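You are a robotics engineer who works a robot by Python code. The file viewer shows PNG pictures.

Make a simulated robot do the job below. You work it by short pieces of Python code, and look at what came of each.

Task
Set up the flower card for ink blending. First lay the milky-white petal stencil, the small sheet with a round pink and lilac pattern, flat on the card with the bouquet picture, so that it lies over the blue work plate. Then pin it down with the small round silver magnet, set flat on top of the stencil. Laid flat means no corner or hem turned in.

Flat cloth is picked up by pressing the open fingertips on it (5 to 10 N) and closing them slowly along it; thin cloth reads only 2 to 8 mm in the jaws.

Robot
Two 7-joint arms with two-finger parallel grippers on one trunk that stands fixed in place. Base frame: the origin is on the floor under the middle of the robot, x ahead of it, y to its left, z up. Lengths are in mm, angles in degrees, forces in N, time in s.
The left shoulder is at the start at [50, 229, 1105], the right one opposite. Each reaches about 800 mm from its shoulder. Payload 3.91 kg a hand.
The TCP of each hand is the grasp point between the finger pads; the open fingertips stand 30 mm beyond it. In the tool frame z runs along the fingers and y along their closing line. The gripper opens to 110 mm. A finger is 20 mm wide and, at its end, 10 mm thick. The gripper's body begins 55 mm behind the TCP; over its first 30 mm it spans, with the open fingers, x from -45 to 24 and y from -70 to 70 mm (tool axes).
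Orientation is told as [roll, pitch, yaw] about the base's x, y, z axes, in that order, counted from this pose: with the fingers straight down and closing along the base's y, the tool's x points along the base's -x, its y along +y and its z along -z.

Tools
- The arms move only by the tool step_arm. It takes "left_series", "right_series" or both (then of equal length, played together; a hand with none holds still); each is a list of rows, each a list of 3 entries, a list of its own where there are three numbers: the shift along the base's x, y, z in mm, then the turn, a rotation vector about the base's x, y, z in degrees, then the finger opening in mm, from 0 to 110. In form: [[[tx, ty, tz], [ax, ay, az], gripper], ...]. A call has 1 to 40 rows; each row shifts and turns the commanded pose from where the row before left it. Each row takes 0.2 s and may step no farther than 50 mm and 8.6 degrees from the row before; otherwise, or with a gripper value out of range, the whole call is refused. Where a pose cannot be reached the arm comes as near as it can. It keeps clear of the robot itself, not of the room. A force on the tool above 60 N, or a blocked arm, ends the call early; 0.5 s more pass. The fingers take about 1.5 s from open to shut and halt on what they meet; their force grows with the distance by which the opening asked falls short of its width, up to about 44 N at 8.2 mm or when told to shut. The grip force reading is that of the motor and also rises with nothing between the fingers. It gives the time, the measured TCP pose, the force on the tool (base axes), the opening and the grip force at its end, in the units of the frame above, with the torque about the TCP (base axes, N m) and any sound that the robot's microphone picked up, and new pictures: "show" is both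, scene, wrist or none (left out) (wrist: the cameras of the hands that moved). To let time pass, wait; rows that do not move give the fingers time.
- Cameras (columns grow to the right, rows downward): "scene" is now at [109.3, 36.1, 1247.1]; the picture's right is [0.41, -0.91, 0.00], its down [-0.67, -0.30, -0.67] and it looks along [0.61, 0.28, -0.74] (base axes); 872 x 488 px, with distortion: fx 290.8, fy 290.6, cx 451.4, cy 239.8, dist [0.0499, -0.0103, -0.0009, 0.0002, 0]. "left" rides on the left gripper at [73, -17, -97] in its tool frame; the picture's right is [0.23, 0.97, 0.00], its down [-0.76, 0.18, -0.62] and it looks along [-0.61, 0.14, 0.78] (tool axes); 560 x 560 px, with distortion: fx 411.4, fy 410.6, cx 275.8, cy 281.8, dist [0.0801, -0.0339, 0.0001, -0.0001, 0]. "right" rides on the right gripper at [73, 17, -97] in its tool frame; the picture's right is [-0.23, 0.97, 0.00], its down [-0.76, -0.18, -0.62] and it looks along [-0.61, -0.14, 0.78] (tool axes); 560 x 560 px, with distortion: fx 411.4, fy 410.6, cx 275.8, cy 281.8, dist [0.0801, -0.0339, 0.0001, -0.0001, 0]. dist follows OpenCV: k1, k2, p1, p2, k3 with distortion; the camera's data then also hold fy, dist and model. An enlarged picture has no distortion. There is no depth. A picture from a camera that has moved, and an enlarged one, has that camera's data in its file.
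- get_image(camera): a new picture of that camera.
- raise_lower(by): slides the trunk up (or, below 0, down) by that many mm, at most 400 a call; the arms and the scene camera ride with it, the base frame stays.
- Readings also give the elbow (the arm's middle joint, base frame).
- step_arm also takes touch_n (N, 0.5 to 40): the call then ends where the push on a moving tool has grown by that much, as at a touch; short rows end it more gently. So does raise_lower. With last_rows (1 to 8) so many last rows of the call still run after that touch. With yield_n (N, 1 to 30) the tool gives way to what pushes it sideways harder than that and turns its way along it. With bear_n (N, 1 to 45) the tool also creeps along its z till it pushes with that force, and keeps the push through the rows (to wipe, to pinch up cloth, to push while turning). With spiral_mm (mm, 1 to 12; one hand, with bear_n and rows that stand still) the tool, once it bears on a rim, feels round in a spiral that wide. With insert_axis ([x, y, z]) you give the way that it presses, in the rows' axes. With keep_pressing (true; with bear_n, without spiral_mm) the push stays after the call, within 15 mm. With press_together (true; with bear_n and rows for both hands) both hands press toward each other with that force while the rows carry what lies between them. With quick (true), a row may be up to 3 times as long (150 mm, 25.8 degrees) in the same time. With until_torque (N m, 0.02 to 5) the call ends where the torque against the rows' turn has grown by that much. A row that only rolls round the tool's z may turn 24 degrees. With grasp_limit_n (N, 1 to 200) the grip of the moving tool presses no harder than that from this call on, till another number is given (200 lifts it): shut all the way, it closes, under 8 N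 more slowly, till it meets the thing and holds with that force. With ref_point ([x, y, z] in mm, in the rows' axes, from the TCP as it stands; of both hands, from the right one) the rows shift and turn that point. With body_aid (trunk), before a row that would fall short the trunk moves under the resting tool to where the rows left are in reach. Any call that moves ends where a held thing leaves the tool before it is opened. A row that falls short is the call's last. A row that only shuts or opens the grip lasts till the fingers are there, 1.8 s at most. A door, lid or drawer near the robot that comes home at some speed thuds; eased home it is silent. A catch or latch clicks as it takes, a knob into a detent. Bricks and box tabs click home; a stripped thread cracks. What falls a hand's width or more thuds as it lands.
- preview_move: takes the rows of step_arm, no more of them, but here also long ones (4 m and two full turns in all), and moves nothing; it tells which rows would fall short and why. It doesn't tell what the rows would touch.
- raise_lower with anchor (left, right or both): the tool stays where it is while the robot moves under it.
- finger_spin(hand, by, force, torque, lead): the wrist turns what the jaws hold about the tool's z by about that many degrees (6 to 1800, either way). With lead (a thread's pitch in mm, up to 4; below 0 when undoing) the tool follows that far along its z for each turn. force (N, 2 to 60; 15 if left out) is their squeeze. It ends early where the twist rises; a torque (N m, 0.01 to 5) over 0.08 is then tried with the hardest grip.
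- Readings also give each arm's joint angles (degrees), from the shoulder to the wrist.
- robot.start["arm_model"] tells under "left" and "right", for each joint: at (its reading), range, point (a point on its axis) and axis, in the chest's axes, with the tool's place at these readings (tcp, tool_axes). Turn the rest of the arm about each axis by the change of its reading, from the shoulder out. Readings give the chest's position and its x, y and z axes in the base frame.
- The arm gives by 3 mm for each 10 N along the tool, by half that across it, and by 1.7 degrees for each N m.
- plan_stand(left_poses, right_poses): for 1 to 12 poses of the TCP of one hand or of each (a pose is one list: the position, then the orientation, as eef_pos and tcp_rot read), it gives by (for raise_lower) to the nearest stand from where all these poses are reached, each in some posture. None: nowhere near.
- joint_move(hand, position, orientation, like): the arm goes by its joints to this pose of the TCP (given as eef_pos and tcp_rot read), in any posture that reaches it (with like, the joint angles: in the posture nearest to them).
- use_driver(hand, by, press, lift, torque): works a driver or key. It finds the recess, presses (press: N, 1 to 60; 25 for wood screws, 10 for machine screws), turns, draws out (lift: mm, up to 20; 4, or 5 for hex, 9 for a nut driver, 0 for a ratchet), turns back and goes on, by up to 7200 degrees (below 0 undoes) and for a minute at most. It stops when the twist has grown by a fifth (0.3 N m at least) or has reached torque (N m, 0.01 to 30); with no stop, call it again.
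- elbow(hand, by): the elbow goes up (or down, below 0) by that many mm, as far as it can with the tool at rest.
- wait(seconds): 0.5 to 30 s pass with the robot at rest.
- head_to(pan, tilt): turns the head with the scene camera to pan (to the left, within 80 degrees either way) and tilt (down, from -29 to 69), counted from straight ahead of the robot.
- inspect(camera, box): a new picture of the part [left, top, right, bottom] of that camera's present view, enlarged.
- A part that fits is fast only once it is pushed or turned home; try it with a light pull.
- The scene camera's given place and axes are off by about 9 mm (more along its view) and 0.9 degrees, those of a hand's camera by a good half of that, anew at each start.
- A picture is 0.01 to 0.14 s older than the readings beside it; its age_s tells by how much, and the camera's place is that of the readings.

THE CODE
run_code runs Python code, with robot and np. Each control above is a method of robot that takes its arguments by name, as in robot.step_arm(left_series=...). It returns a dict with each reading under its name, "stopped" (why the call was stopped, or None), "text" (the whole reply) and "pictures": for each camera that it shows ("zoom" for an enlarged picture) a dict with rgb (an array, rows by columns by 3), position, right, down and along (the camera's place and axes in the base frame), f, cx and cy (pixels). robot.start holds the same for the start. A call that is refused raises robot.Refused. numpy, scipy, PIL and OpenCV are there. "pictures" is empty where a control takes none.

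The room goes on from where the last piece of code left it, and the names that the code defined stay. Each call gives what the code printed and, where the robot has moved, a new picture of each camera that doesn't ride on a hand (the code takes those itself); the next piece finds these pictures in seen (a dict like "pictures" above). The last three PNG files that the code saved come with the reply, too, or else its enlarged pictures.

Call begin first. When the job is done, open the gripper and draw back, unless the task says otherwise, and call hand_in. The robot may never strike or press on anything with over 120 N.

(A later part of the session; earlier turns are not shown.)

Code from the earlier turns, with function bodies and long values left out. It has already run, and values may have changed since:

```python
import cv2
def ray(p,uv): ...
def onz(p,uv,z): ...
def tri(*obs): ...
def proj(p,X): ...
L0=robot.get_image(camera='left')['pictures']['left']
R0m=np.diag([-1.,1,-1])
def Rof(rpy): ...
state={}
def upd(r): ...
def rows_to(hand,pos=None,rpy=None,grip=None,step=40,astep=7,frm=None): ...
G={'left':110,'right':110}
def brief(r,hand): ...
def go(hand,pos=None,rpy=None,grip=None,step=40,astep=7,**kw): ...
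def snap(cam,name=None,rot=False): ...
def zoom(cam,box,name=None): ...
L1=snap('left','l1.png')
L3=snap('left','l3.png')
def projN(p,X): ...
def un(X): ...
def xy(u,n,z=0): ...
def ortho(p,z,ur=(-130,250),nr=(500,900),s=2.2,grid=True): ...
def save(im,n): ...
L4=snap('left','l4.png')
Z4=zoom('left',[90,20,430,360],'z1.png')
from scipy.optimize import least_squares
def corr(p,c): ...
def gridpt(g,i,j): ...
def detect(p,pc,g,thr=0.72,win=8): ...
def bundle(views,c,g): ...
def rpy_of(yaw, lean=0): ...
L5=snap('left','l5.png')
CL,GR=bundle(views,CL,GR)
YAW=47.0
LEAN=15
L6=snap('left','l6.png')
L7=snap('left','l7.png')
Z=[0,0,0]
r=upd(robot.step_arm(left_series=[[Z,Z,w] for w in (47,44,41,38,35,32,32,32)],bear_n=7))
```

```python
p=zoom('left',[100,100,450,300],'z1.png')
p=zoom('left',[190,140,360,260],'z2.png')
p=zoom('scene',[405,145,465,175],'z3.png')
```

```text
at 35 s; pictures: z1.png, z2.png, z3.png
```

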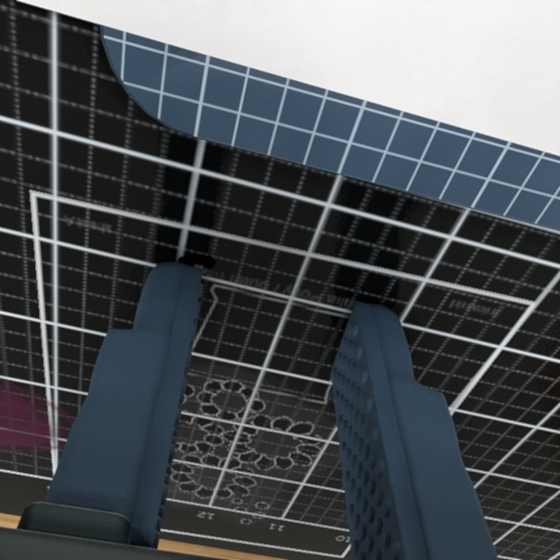

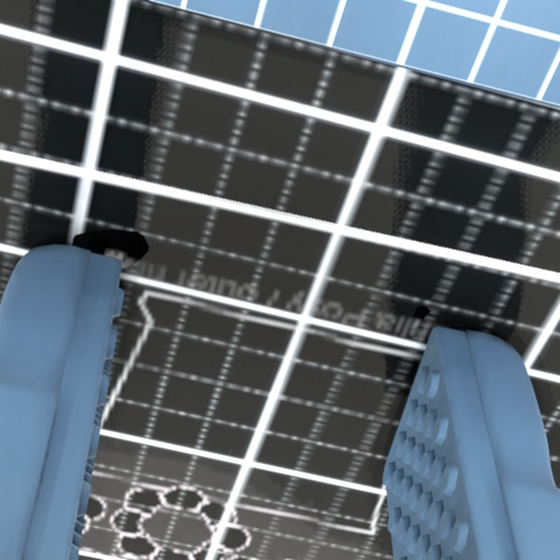

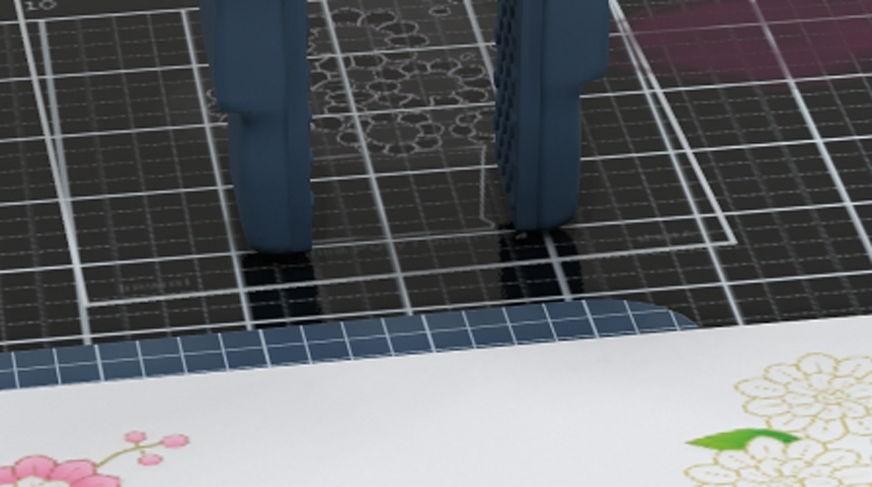

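```python
r=upd(robot.step_arm(left_series=[[Z,Z,w] for w in (29,26,23,20,17,14,14,14)],bear_n=8)); brief(r,'left'); G['left']=14
p=zoom('left',[100,100,450,300],'z1.png')
p=zoom('left',[190,140,360,260],'z2.png')
p=zoom('scene',[400,140,470,180],'z3.png')
```

```text
t 37.8 stop None pos [610.3, 462.9, 819.0] rot [0.1, -15.3, 46.8] F [0.2, -0.7, 7.9] T [-0.03, 0.01, -0.01] w 14.1 gf 1.5 elbow [281.4, 412.7, 1045.4]
at 38 s; pictures: scene, z1.png, z2.png, z3.png
```

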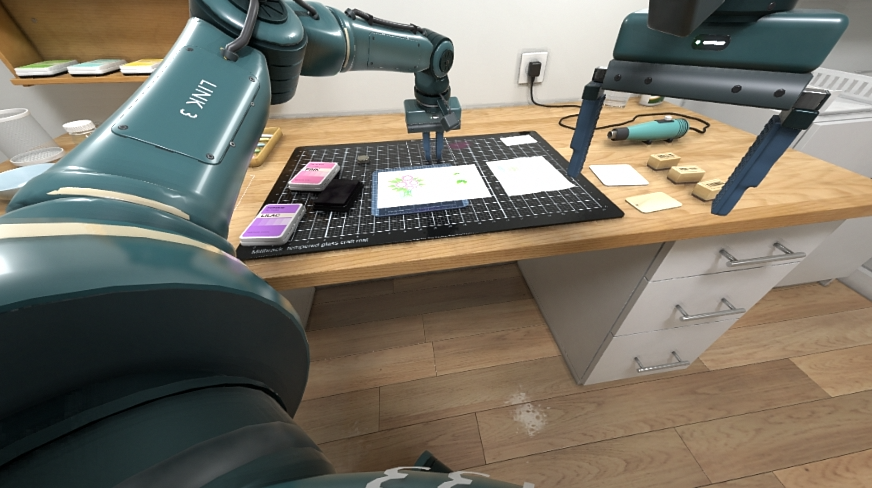

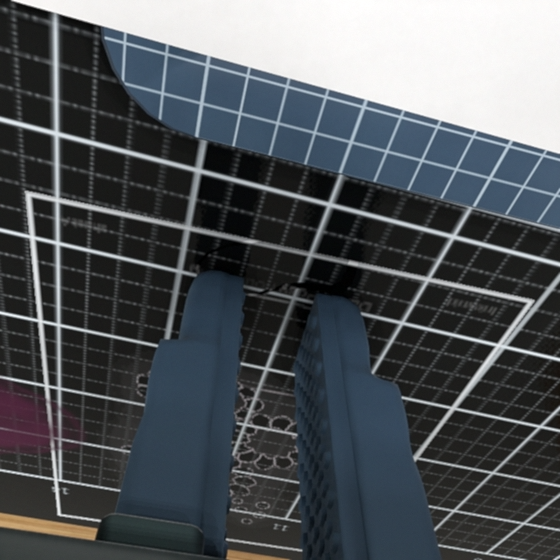

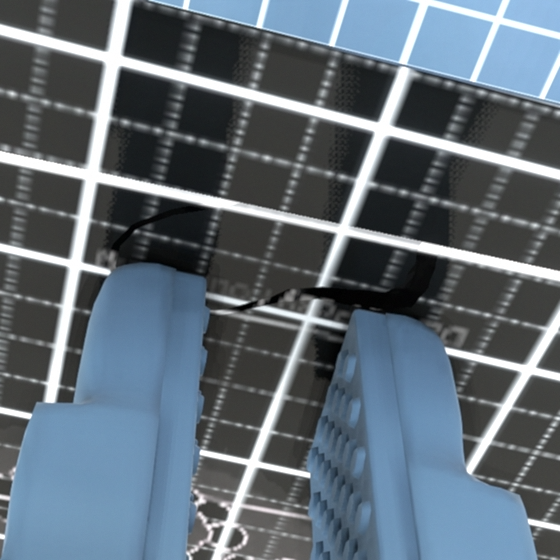

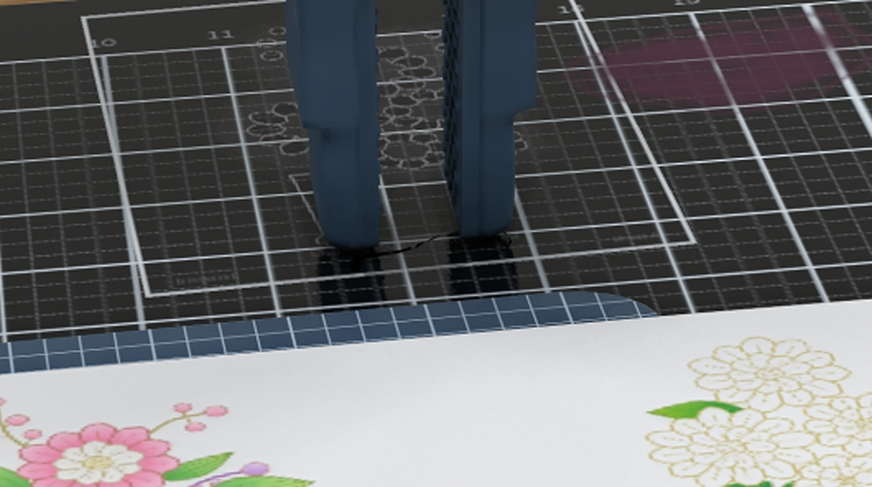

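```python
r=upd(robot.step_arm(left_series=[[Z,Z,w] for w in (11,8,5,2,0,0,0,0)],bear_n=8)); brief(r,'left'); G['left']=0
p=zoom('left',[100,100,450,300],'z1.png')
p=zoom('left',[190,140,360,260],'z2.png')
p=zoom('scene',[400,140,470,180],'z3.png')
```

```text
t 40.6 stop None pos [610.6, 463.1, 819.0] rot [-0.1, -15.6, 46.8] F [1.0, 0.1, 6.9] T [-0.02, 0.01, -0.02] w 0.1 gf 34.1 elbow [277.4, 413.2, 1046.3]
at 41 s; pictures: scene, z1.png, z2.png, z3.png
```

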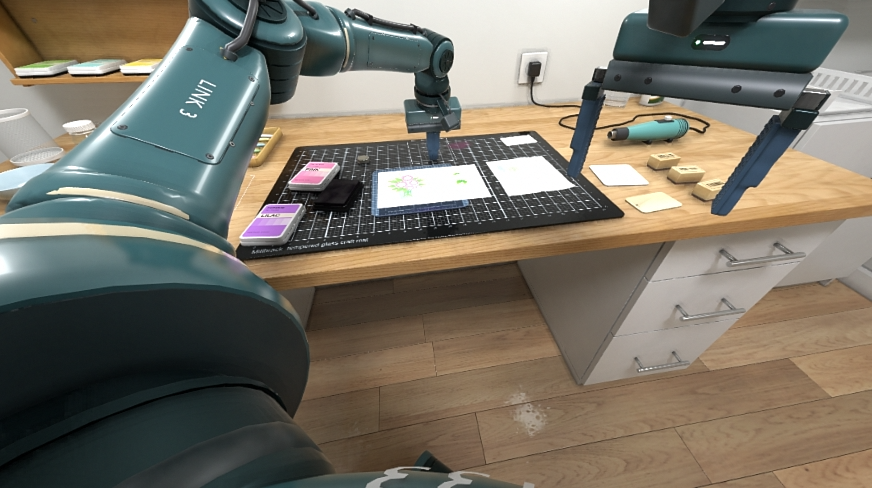

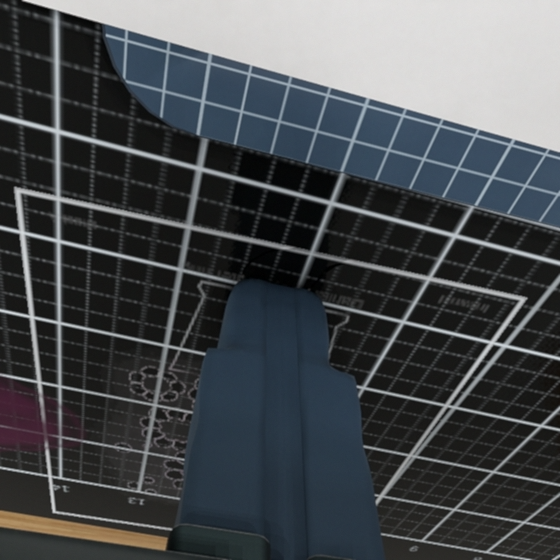

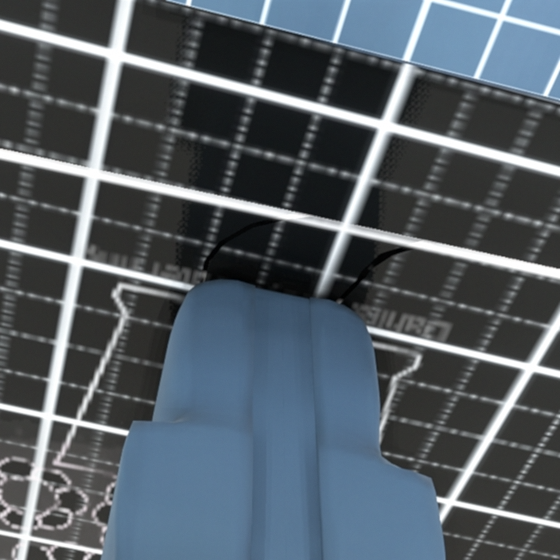

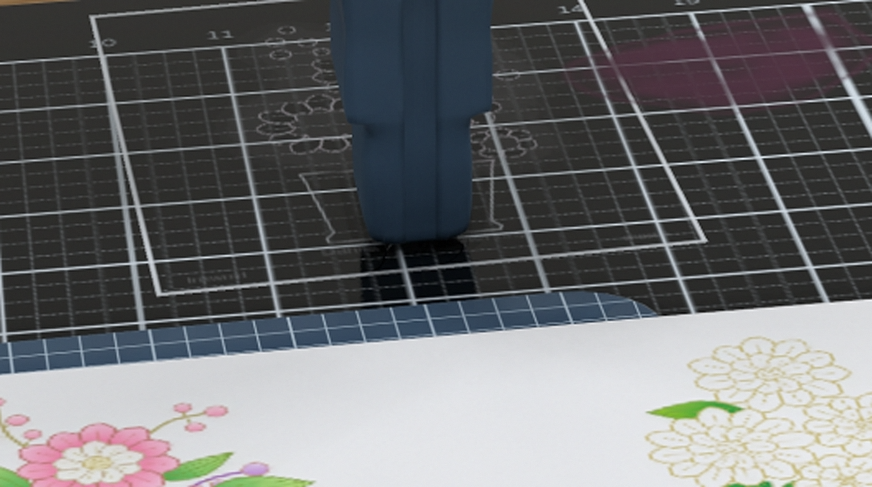

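```python
r=upd(robot.step_arm(left_series=[[[0,0,3],Z,0]]*5)); brief(r,'left')
p=zoom('scene',[400,135,480,180],'z3.png')
r=go('left',xy(106,757,840),rpy_of(YAW,LEAN),grip=110,step=5)
r=upd(robot.step_arm(left_series=[[Z,Z,110]]*3)); brief(r,'left')
L9=snap('left','l9.png')
Z9=zoom('left',[90,70,470,450])
save(ortho(corr(Z9,CL),787,(30,180),(715,895),4.5),'o1.png')
```

```text
t 41.9 stop None pos [608.6, 462.1, 828.8] rot [0.1, -15.4, 46.7] F [0.4, 0.5, 0.0] T [-0.02, -0.04, 0.0] w 0.1 gf 34.2 elbow [278.5, 414.1, 1047.8]
t 43.0 stop None pos [610.7, 460.7, 839.5] rot [-0.1, -14.8, 47.3] F [-0.3, 0.4, -0.2] T [-0.03, -0.01, 0.0] w 71.1 gf 1.4 elbow [278.3, 408.7, 1049.5]
t 43.8 stop None pos [610.7, 460.5, 839.4] rot [-0.1, -14.8, 47.3] F [0.7, 0.3, -0.6] T [0.01, -0.01, 0.04] w 109.9 gf 0.0 elbow [278.3, 408.7, 1049.5]
at 44 s; pictures: scene, z3.png, l9.png, o1.png
```

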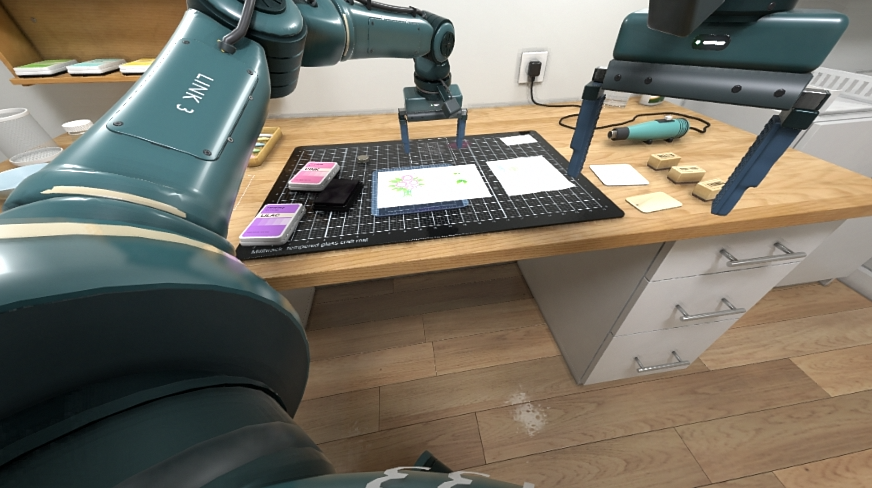

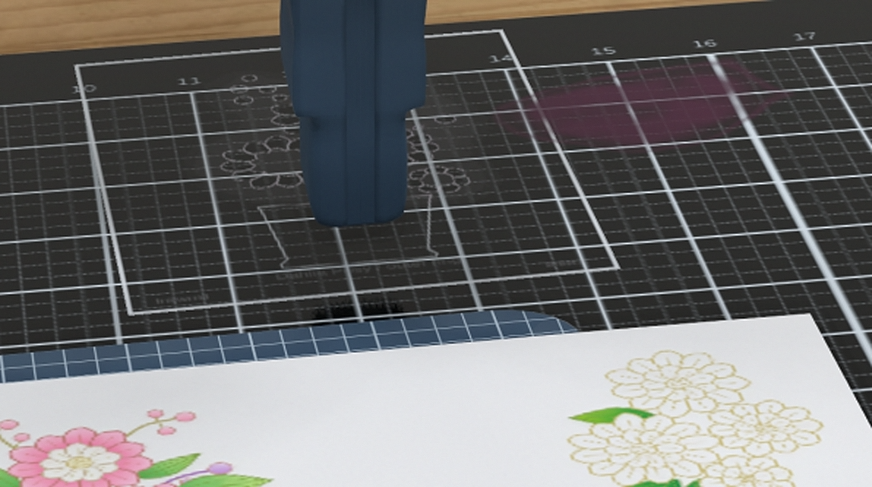

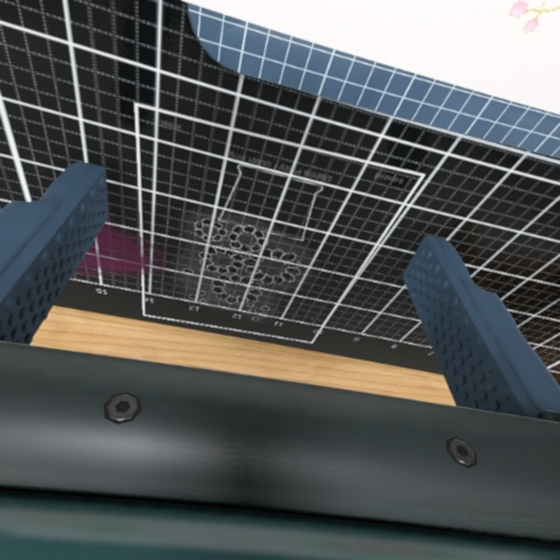

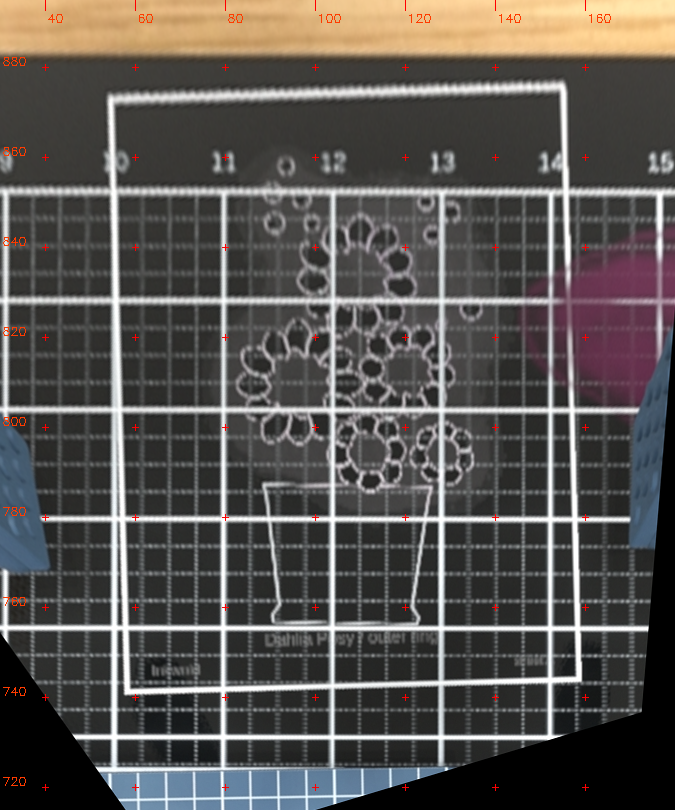

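```python
def bundle2(views,c,g,zfix=787.2):
    D=[detect(p,corr(p,c),g) for p in views]; print([len(d) for d in D])
    def res(x):
        o=[]
        for k,(p,d) in enumerate(zip(views,D)):
            if len(d)==0: continue
            e=x[10+6*k:16+6*k]
            a,b=projN(corr(p,x[:6]+e),gridpt(x[6:10],d[:,0],d[:,1])); o+= [(a-d[:,2])/0.5,(b-d[:,3])/0.5]
        o.append(x[:3]/0.6); o.append(x[3:6]/4); o.append([(x[9]-zfix)/0.3]*4)
        o.append((x[10:].reshape(-1,6)/np.array([.1,.1,.1,.5,.5,.5])).ravel())
        return np.concatenate(o)
    s=least_squares(res,np.r_[c,g,np.zeros(6*len(views))],loss='soft_l1')
    np.set_printoptions(precision=2); print(s.x[:10],np.sqrt(np.mean(s.fun**2))); print(s.x[10:].reshape(-1,6)); np.set_printoptions(precision=1)
    return s.x[:6],s.x[6:10]
views=[L0,L3,L4,L1,L5,L6,L7,L9]
CL,GR=bundle2(views,CL,GR); CL,GR=bundle2(views,CL,GR); ZM=GR[3]
save(ortho(corr(Z9,CL),ZM+.3,(30,180),(715,895),4.5),'o1.png')
def toolR(hand='left'): return Rof(state[hand+'_tcp_rot']).as_matrix()@R0m
def toolpt(v,hand='left'): return np.array(state[hand+'_eef_pos'])+toolR(hand)@np.array(v,float)
im=L9['rgb'].copy(); Lc=corr(L9,CL)
for y in (-55,55):
    for x in (-10,10):
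        for z in (30,):
            q=proj(Lc,toolpt([x,y,z])); print(x,y,q); cv2.drawMarker(im,tuple(int(round(t)) for t in q),(255,0,0),cv2.MARKER_CROSS,7,1)
save(cv2.resize(im[120:340,40:500],None,fx=2,fy=2,interpolation=cv2.INTER_CUBIC),'z1.png')
```

```text
[114, 72, 89, 17, 51, 38, 35, 36]
[ -0.01   0.52   0.16   0.65  -1.48  -2.96 101.89 861.28  -0.08 787.19] 2.0569454899621995
[[ 0.03  0.06 -0.01  0.19 -0.04  0.09]
 [ 0.   -0.04  0.03 -0.97 -0.15  0.19]
 [ 0.01  0.01  0.05 -0.45 -0.64 -0.96]
 [-0.03  0.03 -0.1   0.05  0.16 -0.14]
 [-0.04 -0.04  0.07  0.5   0.29  0.84]
 [ 0.01 -0.06 -0.1  -0.26 -0.07  0.37]
 [ 0.01  0.02  0.07  0.13 -0.23 -0.07]
 [ 0.    0.03 -0.03  0.41  0.81 -0.6 ]]
code10:17: RuntimeWarning: overflow encountered in cast
  im=cv2.remap(np.ascontiguousarray(p['rgb']),a.astype('f4'),b.astype('f4'),cv2.INTER_CUBIC)
[114, 72, 89, 17, 50, 38, 34, 36]
[ -0.01   0.52   0.16   0.65  -1.49  -2.96 101.89 861.27  -0.09 787.19] 2.0632784204134764
[[ 0.03  0.06 -0.01  0.19 -0.04  0.09]
 [ 0.   -0.04  0.03 -0.97 -0.15  0.19]
 [ 0.01  0.01  0.05 -0.44 -0.64 -0.96]
 [-0.03  0.03 -0.1   0.05  0.16 -0.14]
 [-0.04 -0.04  0.07  0.48  0.3   0.85]
 [ 0.01 -0.06 -0.1  -0.26 -0.07  0.37]
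 [ 0.01  0.02  0.07  0.12 -0.23 -0.07]
 [-0.    0.03 -0.03  0.41  0.81 -0.6 ]]
-10 -55 [115.1 219.9]
10 -55 [114.2 166.9]
-10 55 [403.8 275. ]
10 55 [427.2 232.5]
at 44 s; pictures: o1.png, z1.png
```

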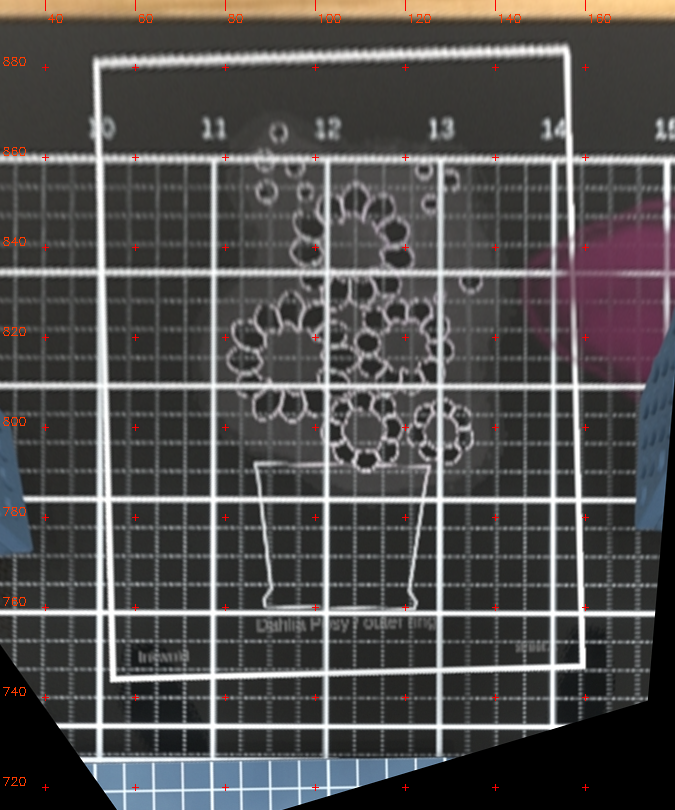

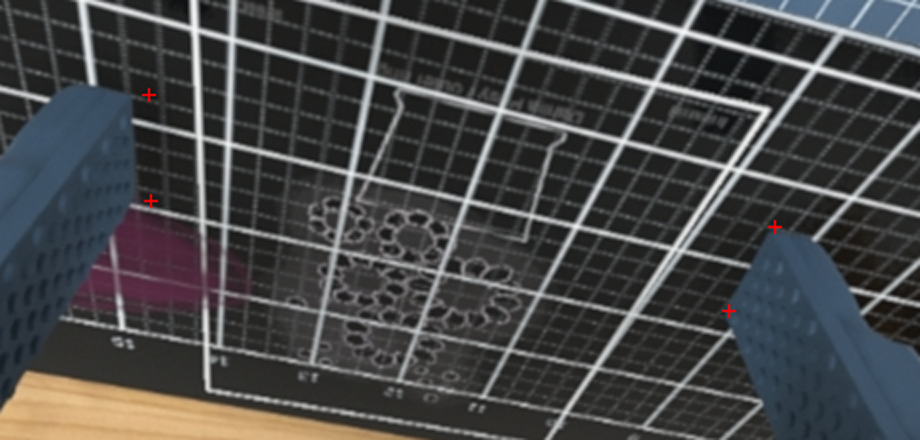

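```python
r=go('left',xy(106,758,825),rpy_of(46.6,LEAN),step=5); print(un(r['left_eef_pos']))
r=upd(robot.step_arm(left_series=[[[0,0,-1.0],[0,0,0],110]]*12,touch_n=2.5)); brief(r,'left'); print(un(r['left_eef_pos']),r['left_joint angles'])
L10=snap('left','l10.png')
p=zoom('scene',[390,130,480,180],'z3.png')
```

```text
t 44.9 stop None pos [611.9, 462.3, 824.9] rot [-0.1, -14.9, 46.8] F [0.5, 0.5, 0.1] T [0.02, 0.01, 0.02] w 109.9 gf 0.1 elbow [278.9, 414.1, 1044.1]
[105.8 759.6 824.9]
t 47.5 stop stopped in row 10 (left hand): the force on the tool changed by as much as was asked; the commanded pose now lies on the row's line, as far along as the tool got pos [610.2, 461.5, 818.5] rot [-0.1, -14.9, 46.8] F [0.2, -0.2, 0.4] T [0.02, 0.06, -0.02] w 109.9 gf 0.2 elbow [278.5, 410.8, 1044.4]
[105.1 757.8 818.5] [-63.2, 141.3, 40.0, 51.8, 115.2, -70.0, 50.1]
at 47 s; pictures: scene, l10.png, z3.png
```

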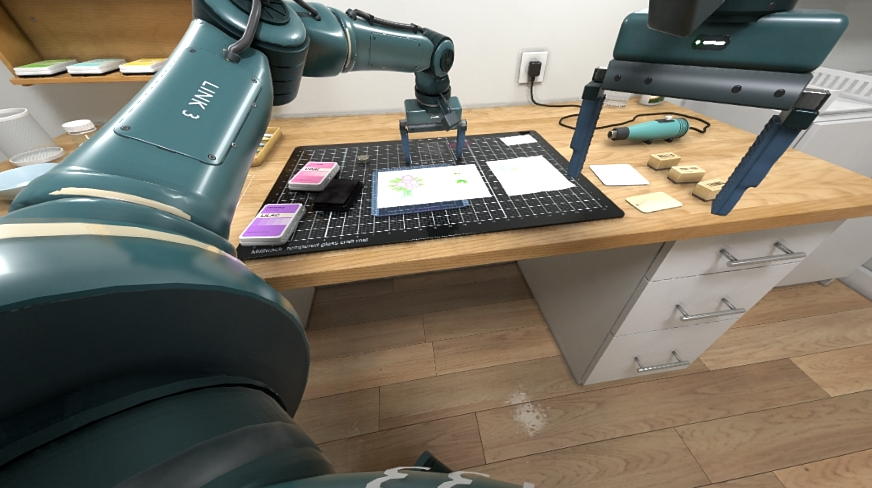

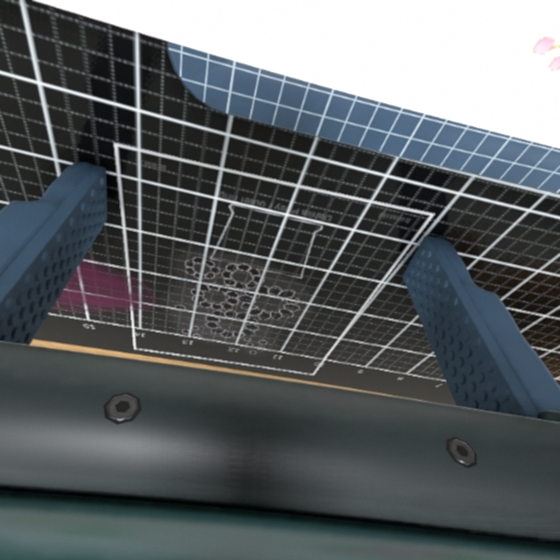

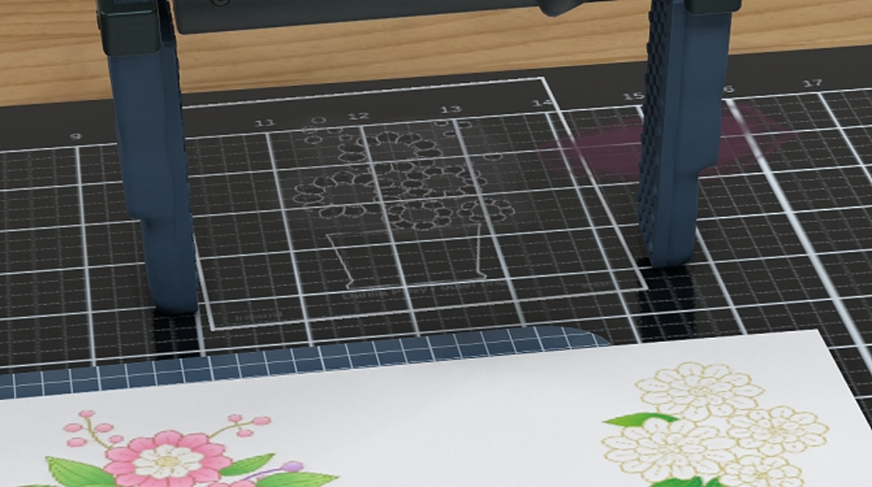

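```python
r=upd(robot.step_arm(left_series=[[Z,Z,110]]*5,bear_n=6)); brief(r,'left')
r=upd(robot.step_arm(left_series=[[Z,Z,w] for w in (107,104,101,98,95,92,89,89,89)],bear_n=6)); brief(r,'left'); G['left']=89
L11=snap('left','l11.png')
p=zoom('scene',[390,130,480,180],'z3.png')
```

```text
t 48.6 stop None pos [610.6, 461.9, 818.4] rot [0.0, -14.9, 46.9] F [-2.0, -0.8, 5.1] T [-0.04, 0.12, 0.08] w 109.9 gf 0.1 elbow [280.0, 415.6, 1041.8]
t 56.4 stop None pos [610.7, 461.6, 818.5] rot [0.0, -15.3, 46.5] F [-0.2, 0.0, 5.2] T [0.05, 0.02, -0.03] w 88.6 gf 1.3 elbow [279.6, 410.9, 1040.9]
at 56 s; pictures: scene, l11.png, z3.png
```

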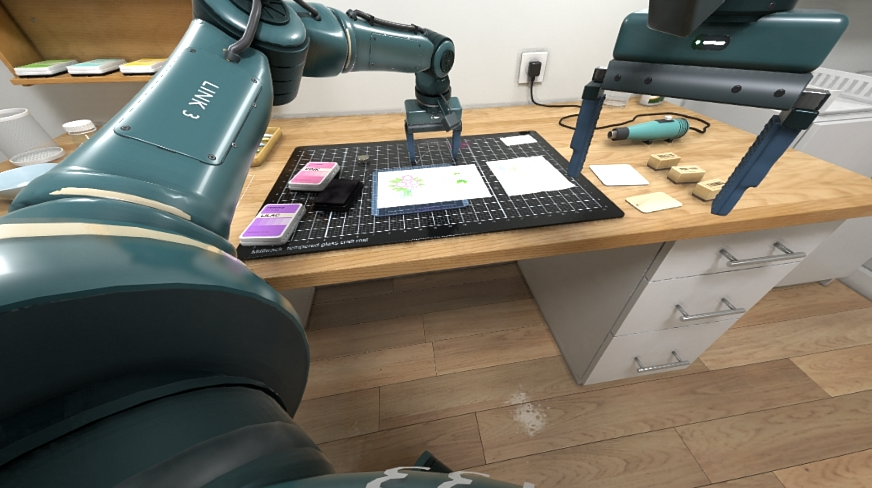

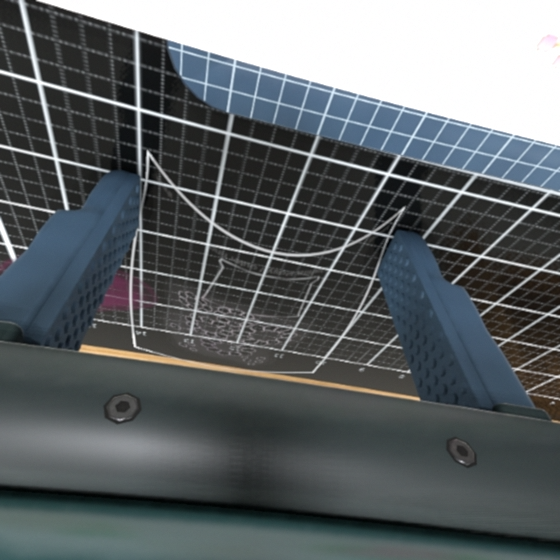

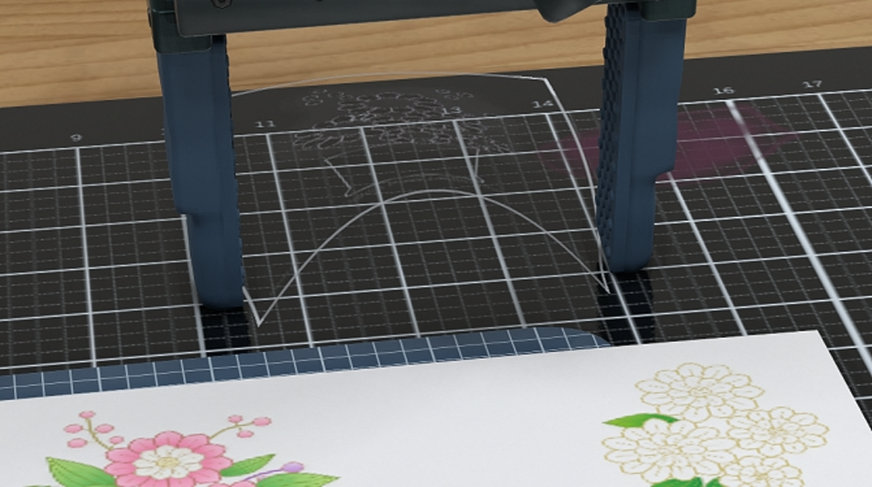

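```python
r=upd(robot.step_arm(left_series=[[Z,Z,w] for w in list(range(85,44,-4))+[45,45]],bear_n=5)); brief(r,'left'); G['left']=45
L12=snap('left','l12.png')
p=zoom('scene',[390,125,480,180],'z3.png')
```

```text
t 61.8 stop None pos [611.7, 462.1, 817.8] rot [0.0, -15.2, 46.5] F [0.3, 0.7, 5.3] T [0.05, 0.06, 0.01] w 44.8 gf 1.2 elbow [279.2, 411.4, 1043.6]
at 62 s; pictures: scene, l12.png, z3.png
```

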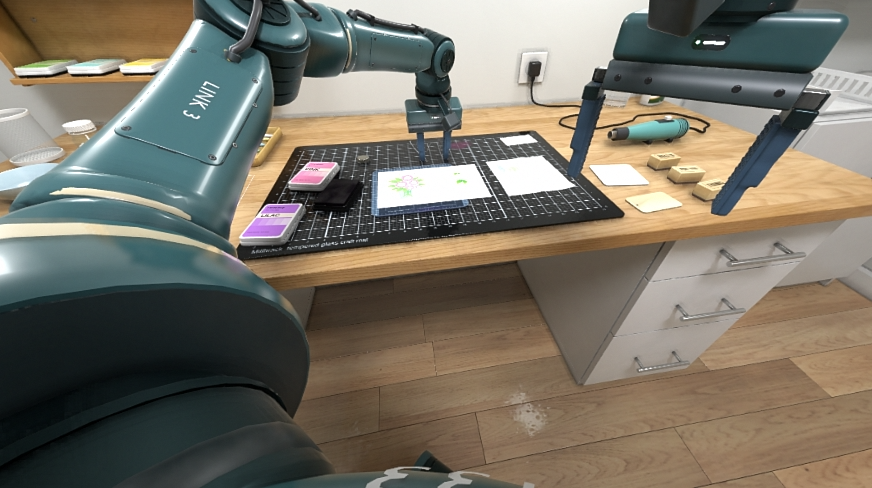

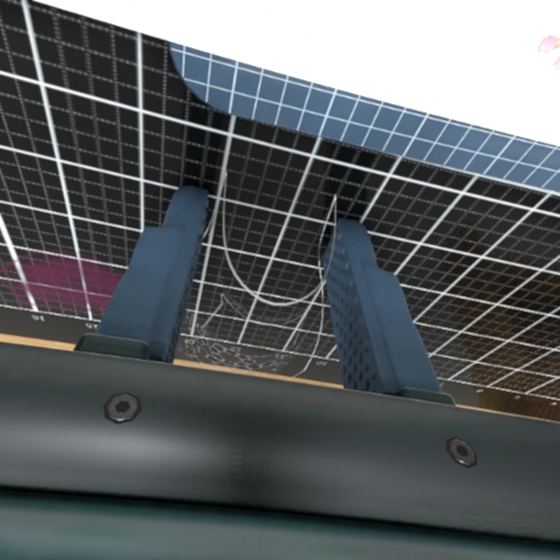

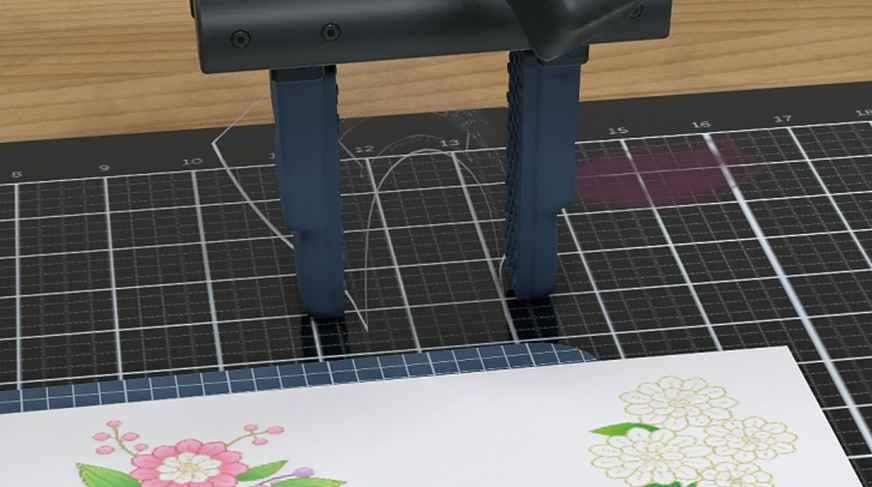

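```python
r=upd(robot.step_arm(left_series=[[Z,Z,w] for w in list(range(41,16,-4))+[17,17]],bear_n=4)); brief(r,'left'); G['left']=17
L13=snap('left','l13.png')
p=zoom('scene',[390,125,480,180],'z3.png')
p=zoom('left',[150,140,390,380],'z1.png')
```

```text
t 65.2 stop stopped in row 8 (left hand): the held thing left the tool; the commanded pose is now the measured one pos [610.8, 460.9, 819.3] rot [0.1, -15.0, 46.4] F [-0.9, 0.4, 1.3] T [0.01, -0.01, 0.04] w 20.1 gf 1.5 elbow [281.7, 414.4, 1042.8]
at 65 s; pictures: scene, l13.png, z3.png, z1.png
```

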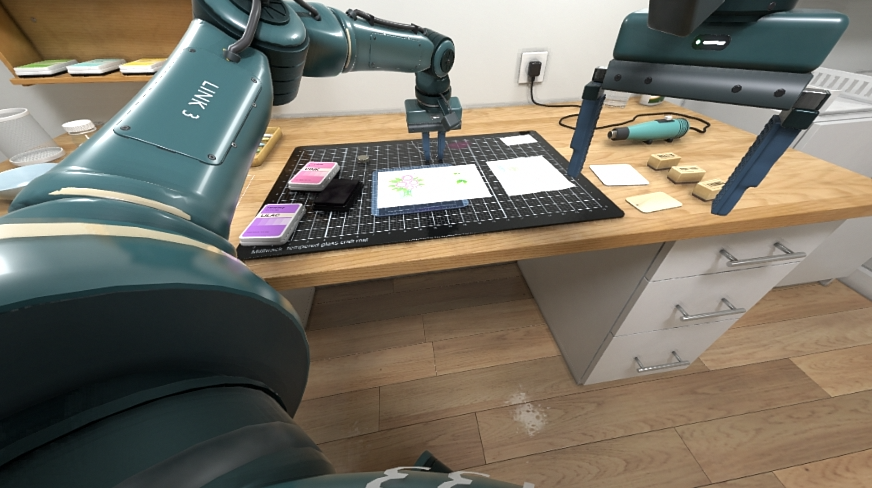

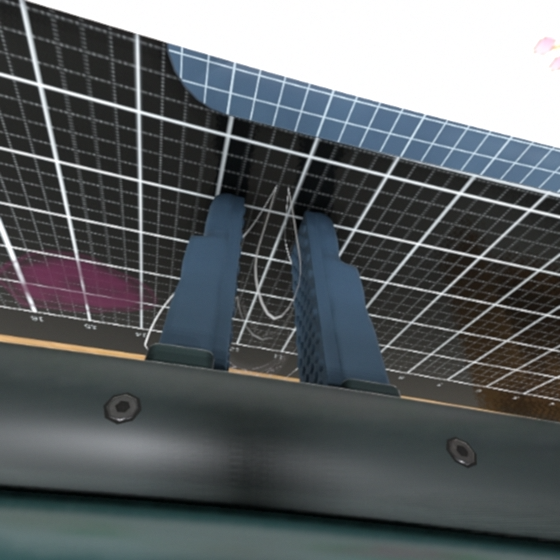

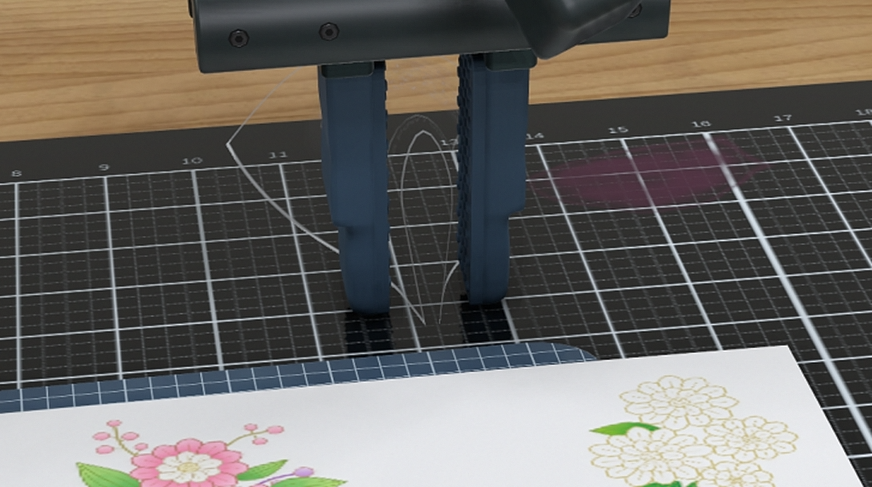

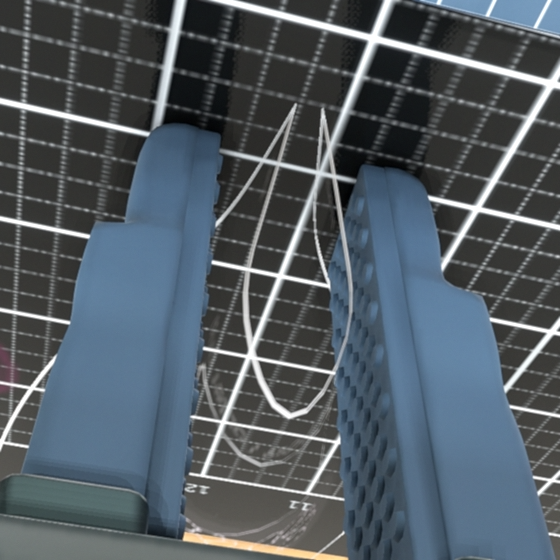

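```python
G['left']=17
r=upd(robot.step_arm(left_series=[[Z,Z,17]]*2+[[[0,0,2],Z,17]]*8)); brief(r,'left')
L14=snap('left','l14.png')
p=zoom('scene',[390,120,480,180],'z3.png')
p=zoom('left',[130,140,390,400],'z1.png')
```

```text
t 67.5 stop None pos [610.9, 460.1, 833.2] rot [0.1, -15.0, 46.4] F [0.1, -0.1, 0.0] T [0.04, -0.01, 0.03] w 17.4 gf 2.5 elbow [279.5, 412.6, 1048.7]
at 68 s; pictures: scene, l14.png, z3.png, z1.png
```

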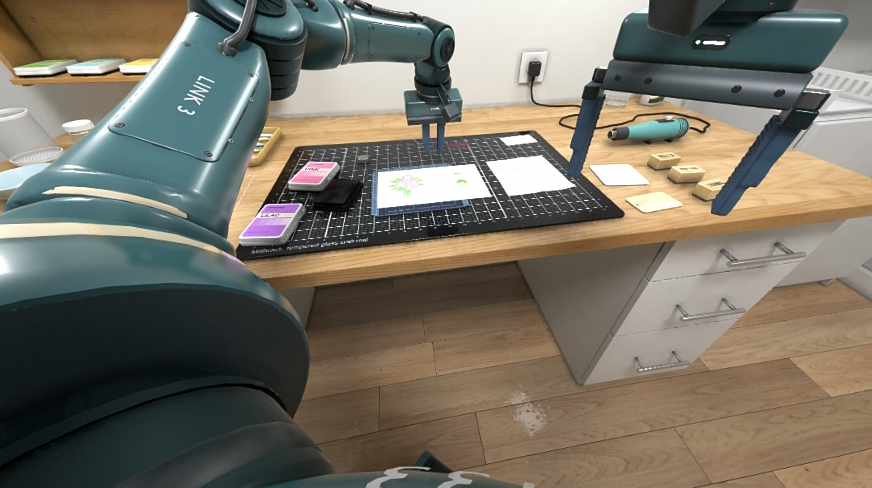

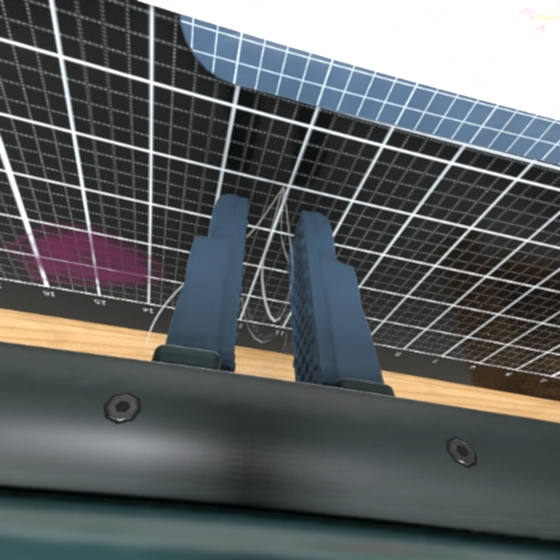

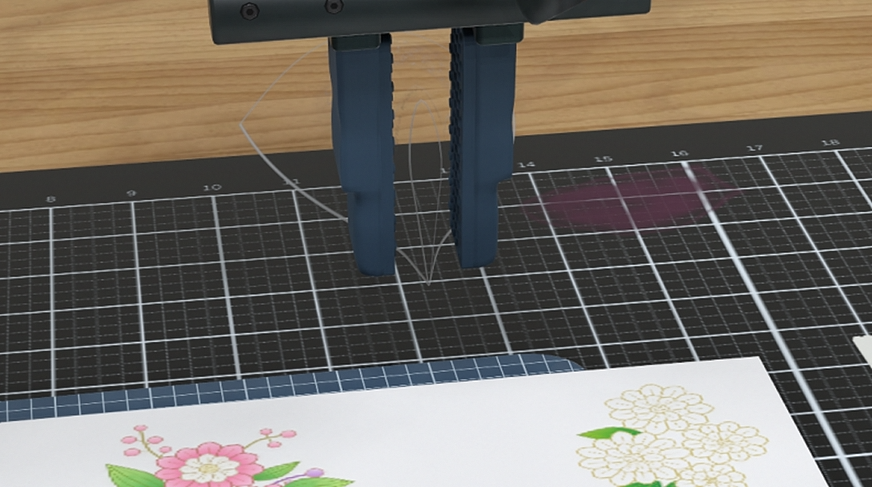

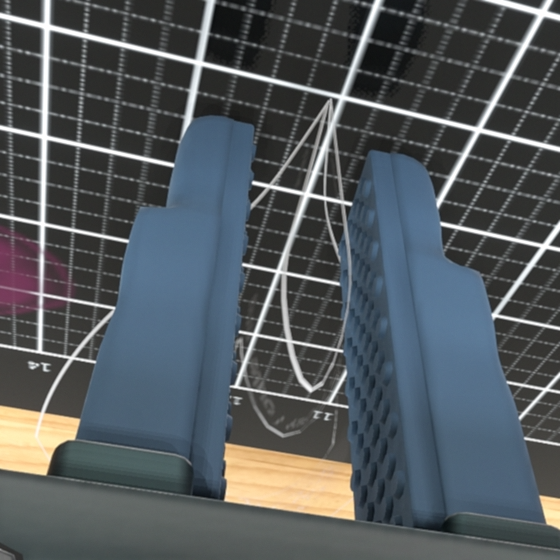

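```python
Z4c=corr(Z4,CL)
fl=np.array([un(onz(Z4c,q,791.5)) for q in [(341,255),(371,208),(307,173)]]); print(fl)
cc=np.array([un(onz(Z4c,q,791.5)) for q in [(495,41),(442,318),(62,302),(9,15)]]); print(cc)
r=upd(robot.step_arm(left_series=[[[0,0,3],Z,17]]*4)); brief(r,'left')
r=go('left',xy(36,592,845),rpy_of(45.8,LEAN),step=8); print(un(r['left_eef_pos']),r['left_joint angles'])
L15=snap('left','l15.png')
p=zoom('scene',[340,110,500,230],'z3.png')
```

```text
[[ 39.  676.1 791.5]
 [ 26.  649.7 791.5]
 [ 59.7 633.9 791.5]]
[[-20.2 571.5 791.5]
 [-22.  711.2 791.5]
 [192.3 712.5 791.5]
 [192.5 573.5 791.5]]
t 68.6 stop None pos [611.0, 459.8, 845.8] rot [-0.1, -15.0, 46.5] F [-1.2, 0.4, -0.2] T [0.01, -0.02, -0.03] w 17.4 gf 2.0 elbow [277.7, 408.6, 1054.5]
t 73.7 stop None pos [444.8, 393.6, 845.6] rot [0.0, -15.1, 46.0] F [-0.9, 0.2, 0.2] T [0.0, 0.04, 0.03] w 17.4 gf 1.8 elbow [145.8, 490.4, 1081.7]
[ 36.2 592.8 845.6] [-28.3, 120.9, 27.6, 107.9, 99.5, -75.0, 79.6]
at 74 s; pictures: scene, l15.png, z3.png
```

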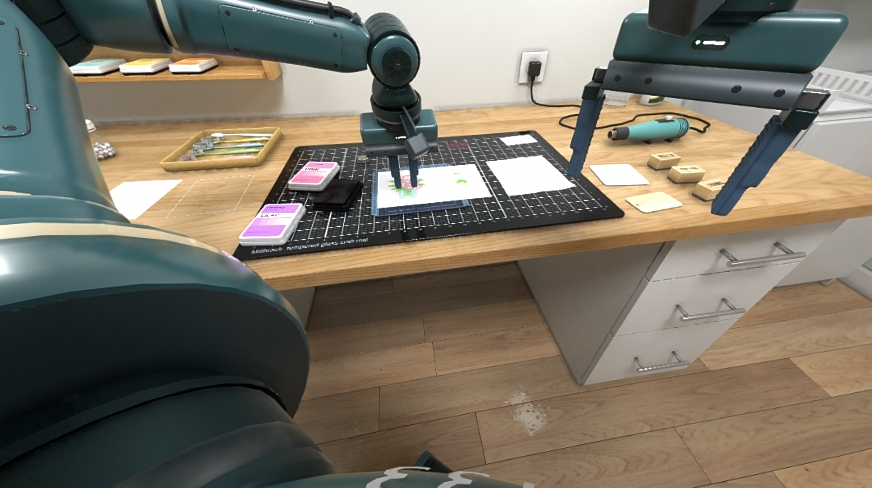

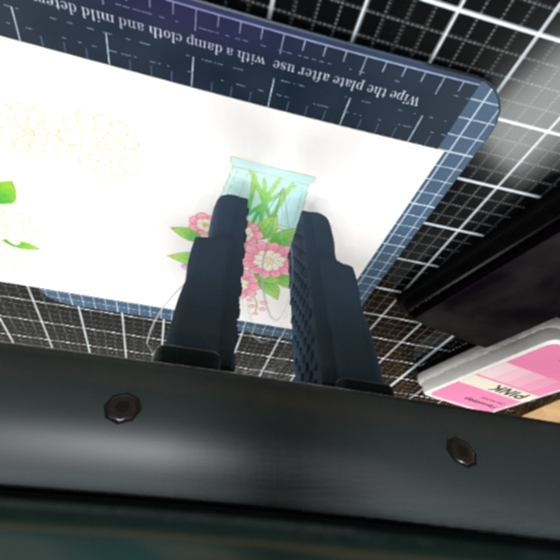

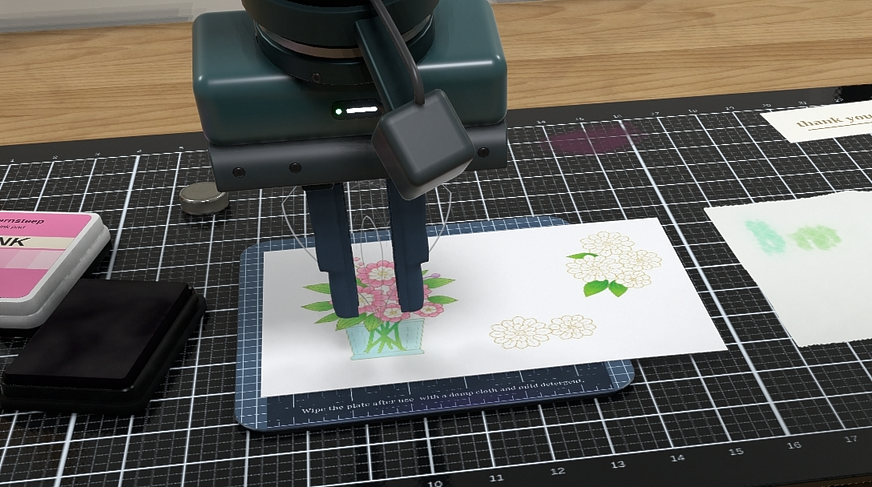

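```python
r=go('left',xy(36,591.5,830),rpy_of(45.8,LEAN),step=3); print(un(r['left_eef_pos']))
r=upd(robot.step_arm(left_series=[[[0,0,-0.8],[0,0,0],17]]*15,touch_n=2.0)); brief(r,'left'); print(un(r['left_eef_pos']))
Z16=zoom('left',[100,60,460,420],'z1.png')
p=zoom('scene',[355,140,475,225],'z3.png')
```

```text
t 75.1 stop None pos [442.9, 393.7, 829.3] rot [0.0, -15.0, 45.5] F [0.7, -0.1, 0.6] T [0.0, 0.0, -0.01] w 17.4 gf 2.9 elbow [149.3, 491.8, 1077.8]
[ 34.8 591.6 829.3]
t 78.0 stop stopped in row 12 (left hand): the force on the tool changed by as much as was asked; the commanded pose now lies on the row's line, as far along as the tool got pos [442.8, 394.5, 822.2] rot [0.0, -15.0, 45.5] F [-0.2, 0.1, 0.3] T [0.02, 0.02, 0.02] w 17.4 gf 2.3 elbow [147.3, 491.8, 1074.8]
[ 34.2 592.1 822.2]
at 78 s; pictures: scene, z1.png, z3.png
```

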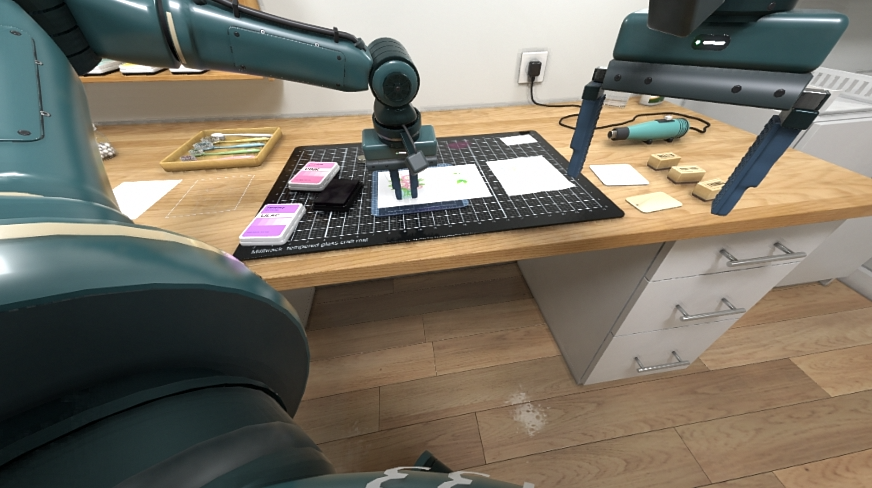

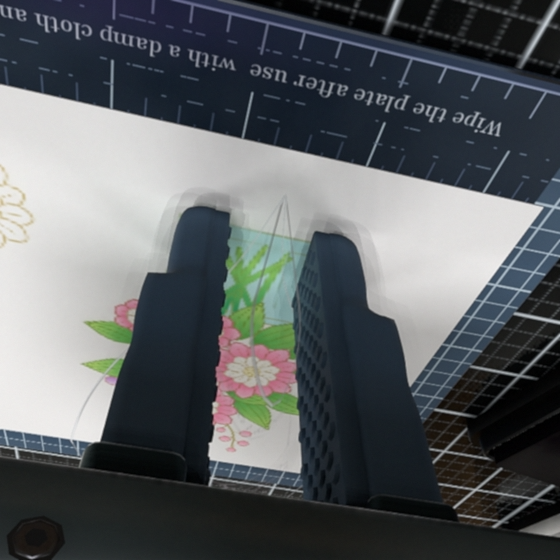

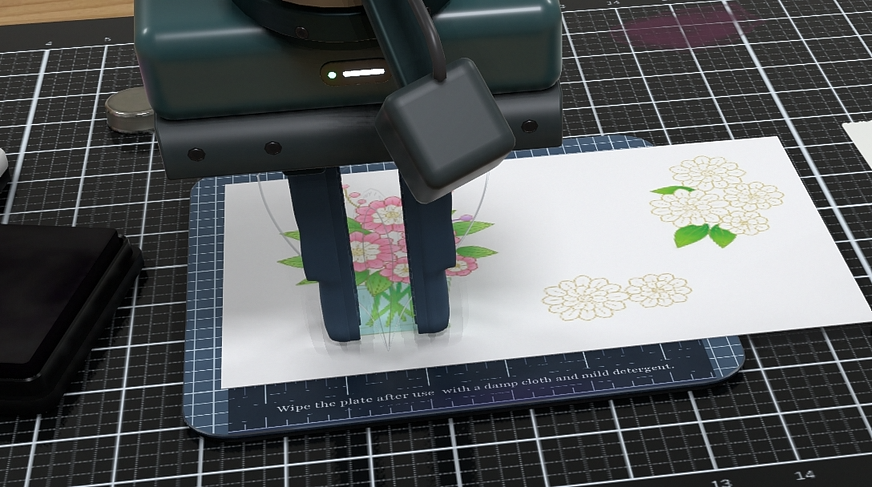

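```python
sh=(xy(1.3,-0.5,0.7)).tolist()
r=upd(robot.step_arm(left_series=[[sh,Z,17]]+[[Z,Z,w] for w in range(20,81,3)]+[[Z,Z,80]]*2)); brief(r,'left'); G['left']=80; print(un(r['left_eef_pos']))
Z17=zoom('left',[70,40,490,460],'z1.png')
p=zoom('scene',[355,140,475,225],'z3.png')
save(ortho(corr(Z17,CL),791,(-40,120),(555,735),4.5),'o1.png')
```

```text
t 82.8 stop None pos [442.9, 392.9, 823.7] rot [0.0, -15.1, 45.5] F [0.0, -0.3, 0.5] T [0.02, 0.01, 0.0] w 79.9 gf 0.3 elbow [148.8, 492.2, 1077.3]
[ 35.4 591.  823.7]
at 83 s; pictures: scene, z1.png, z3.png, o1.png
```

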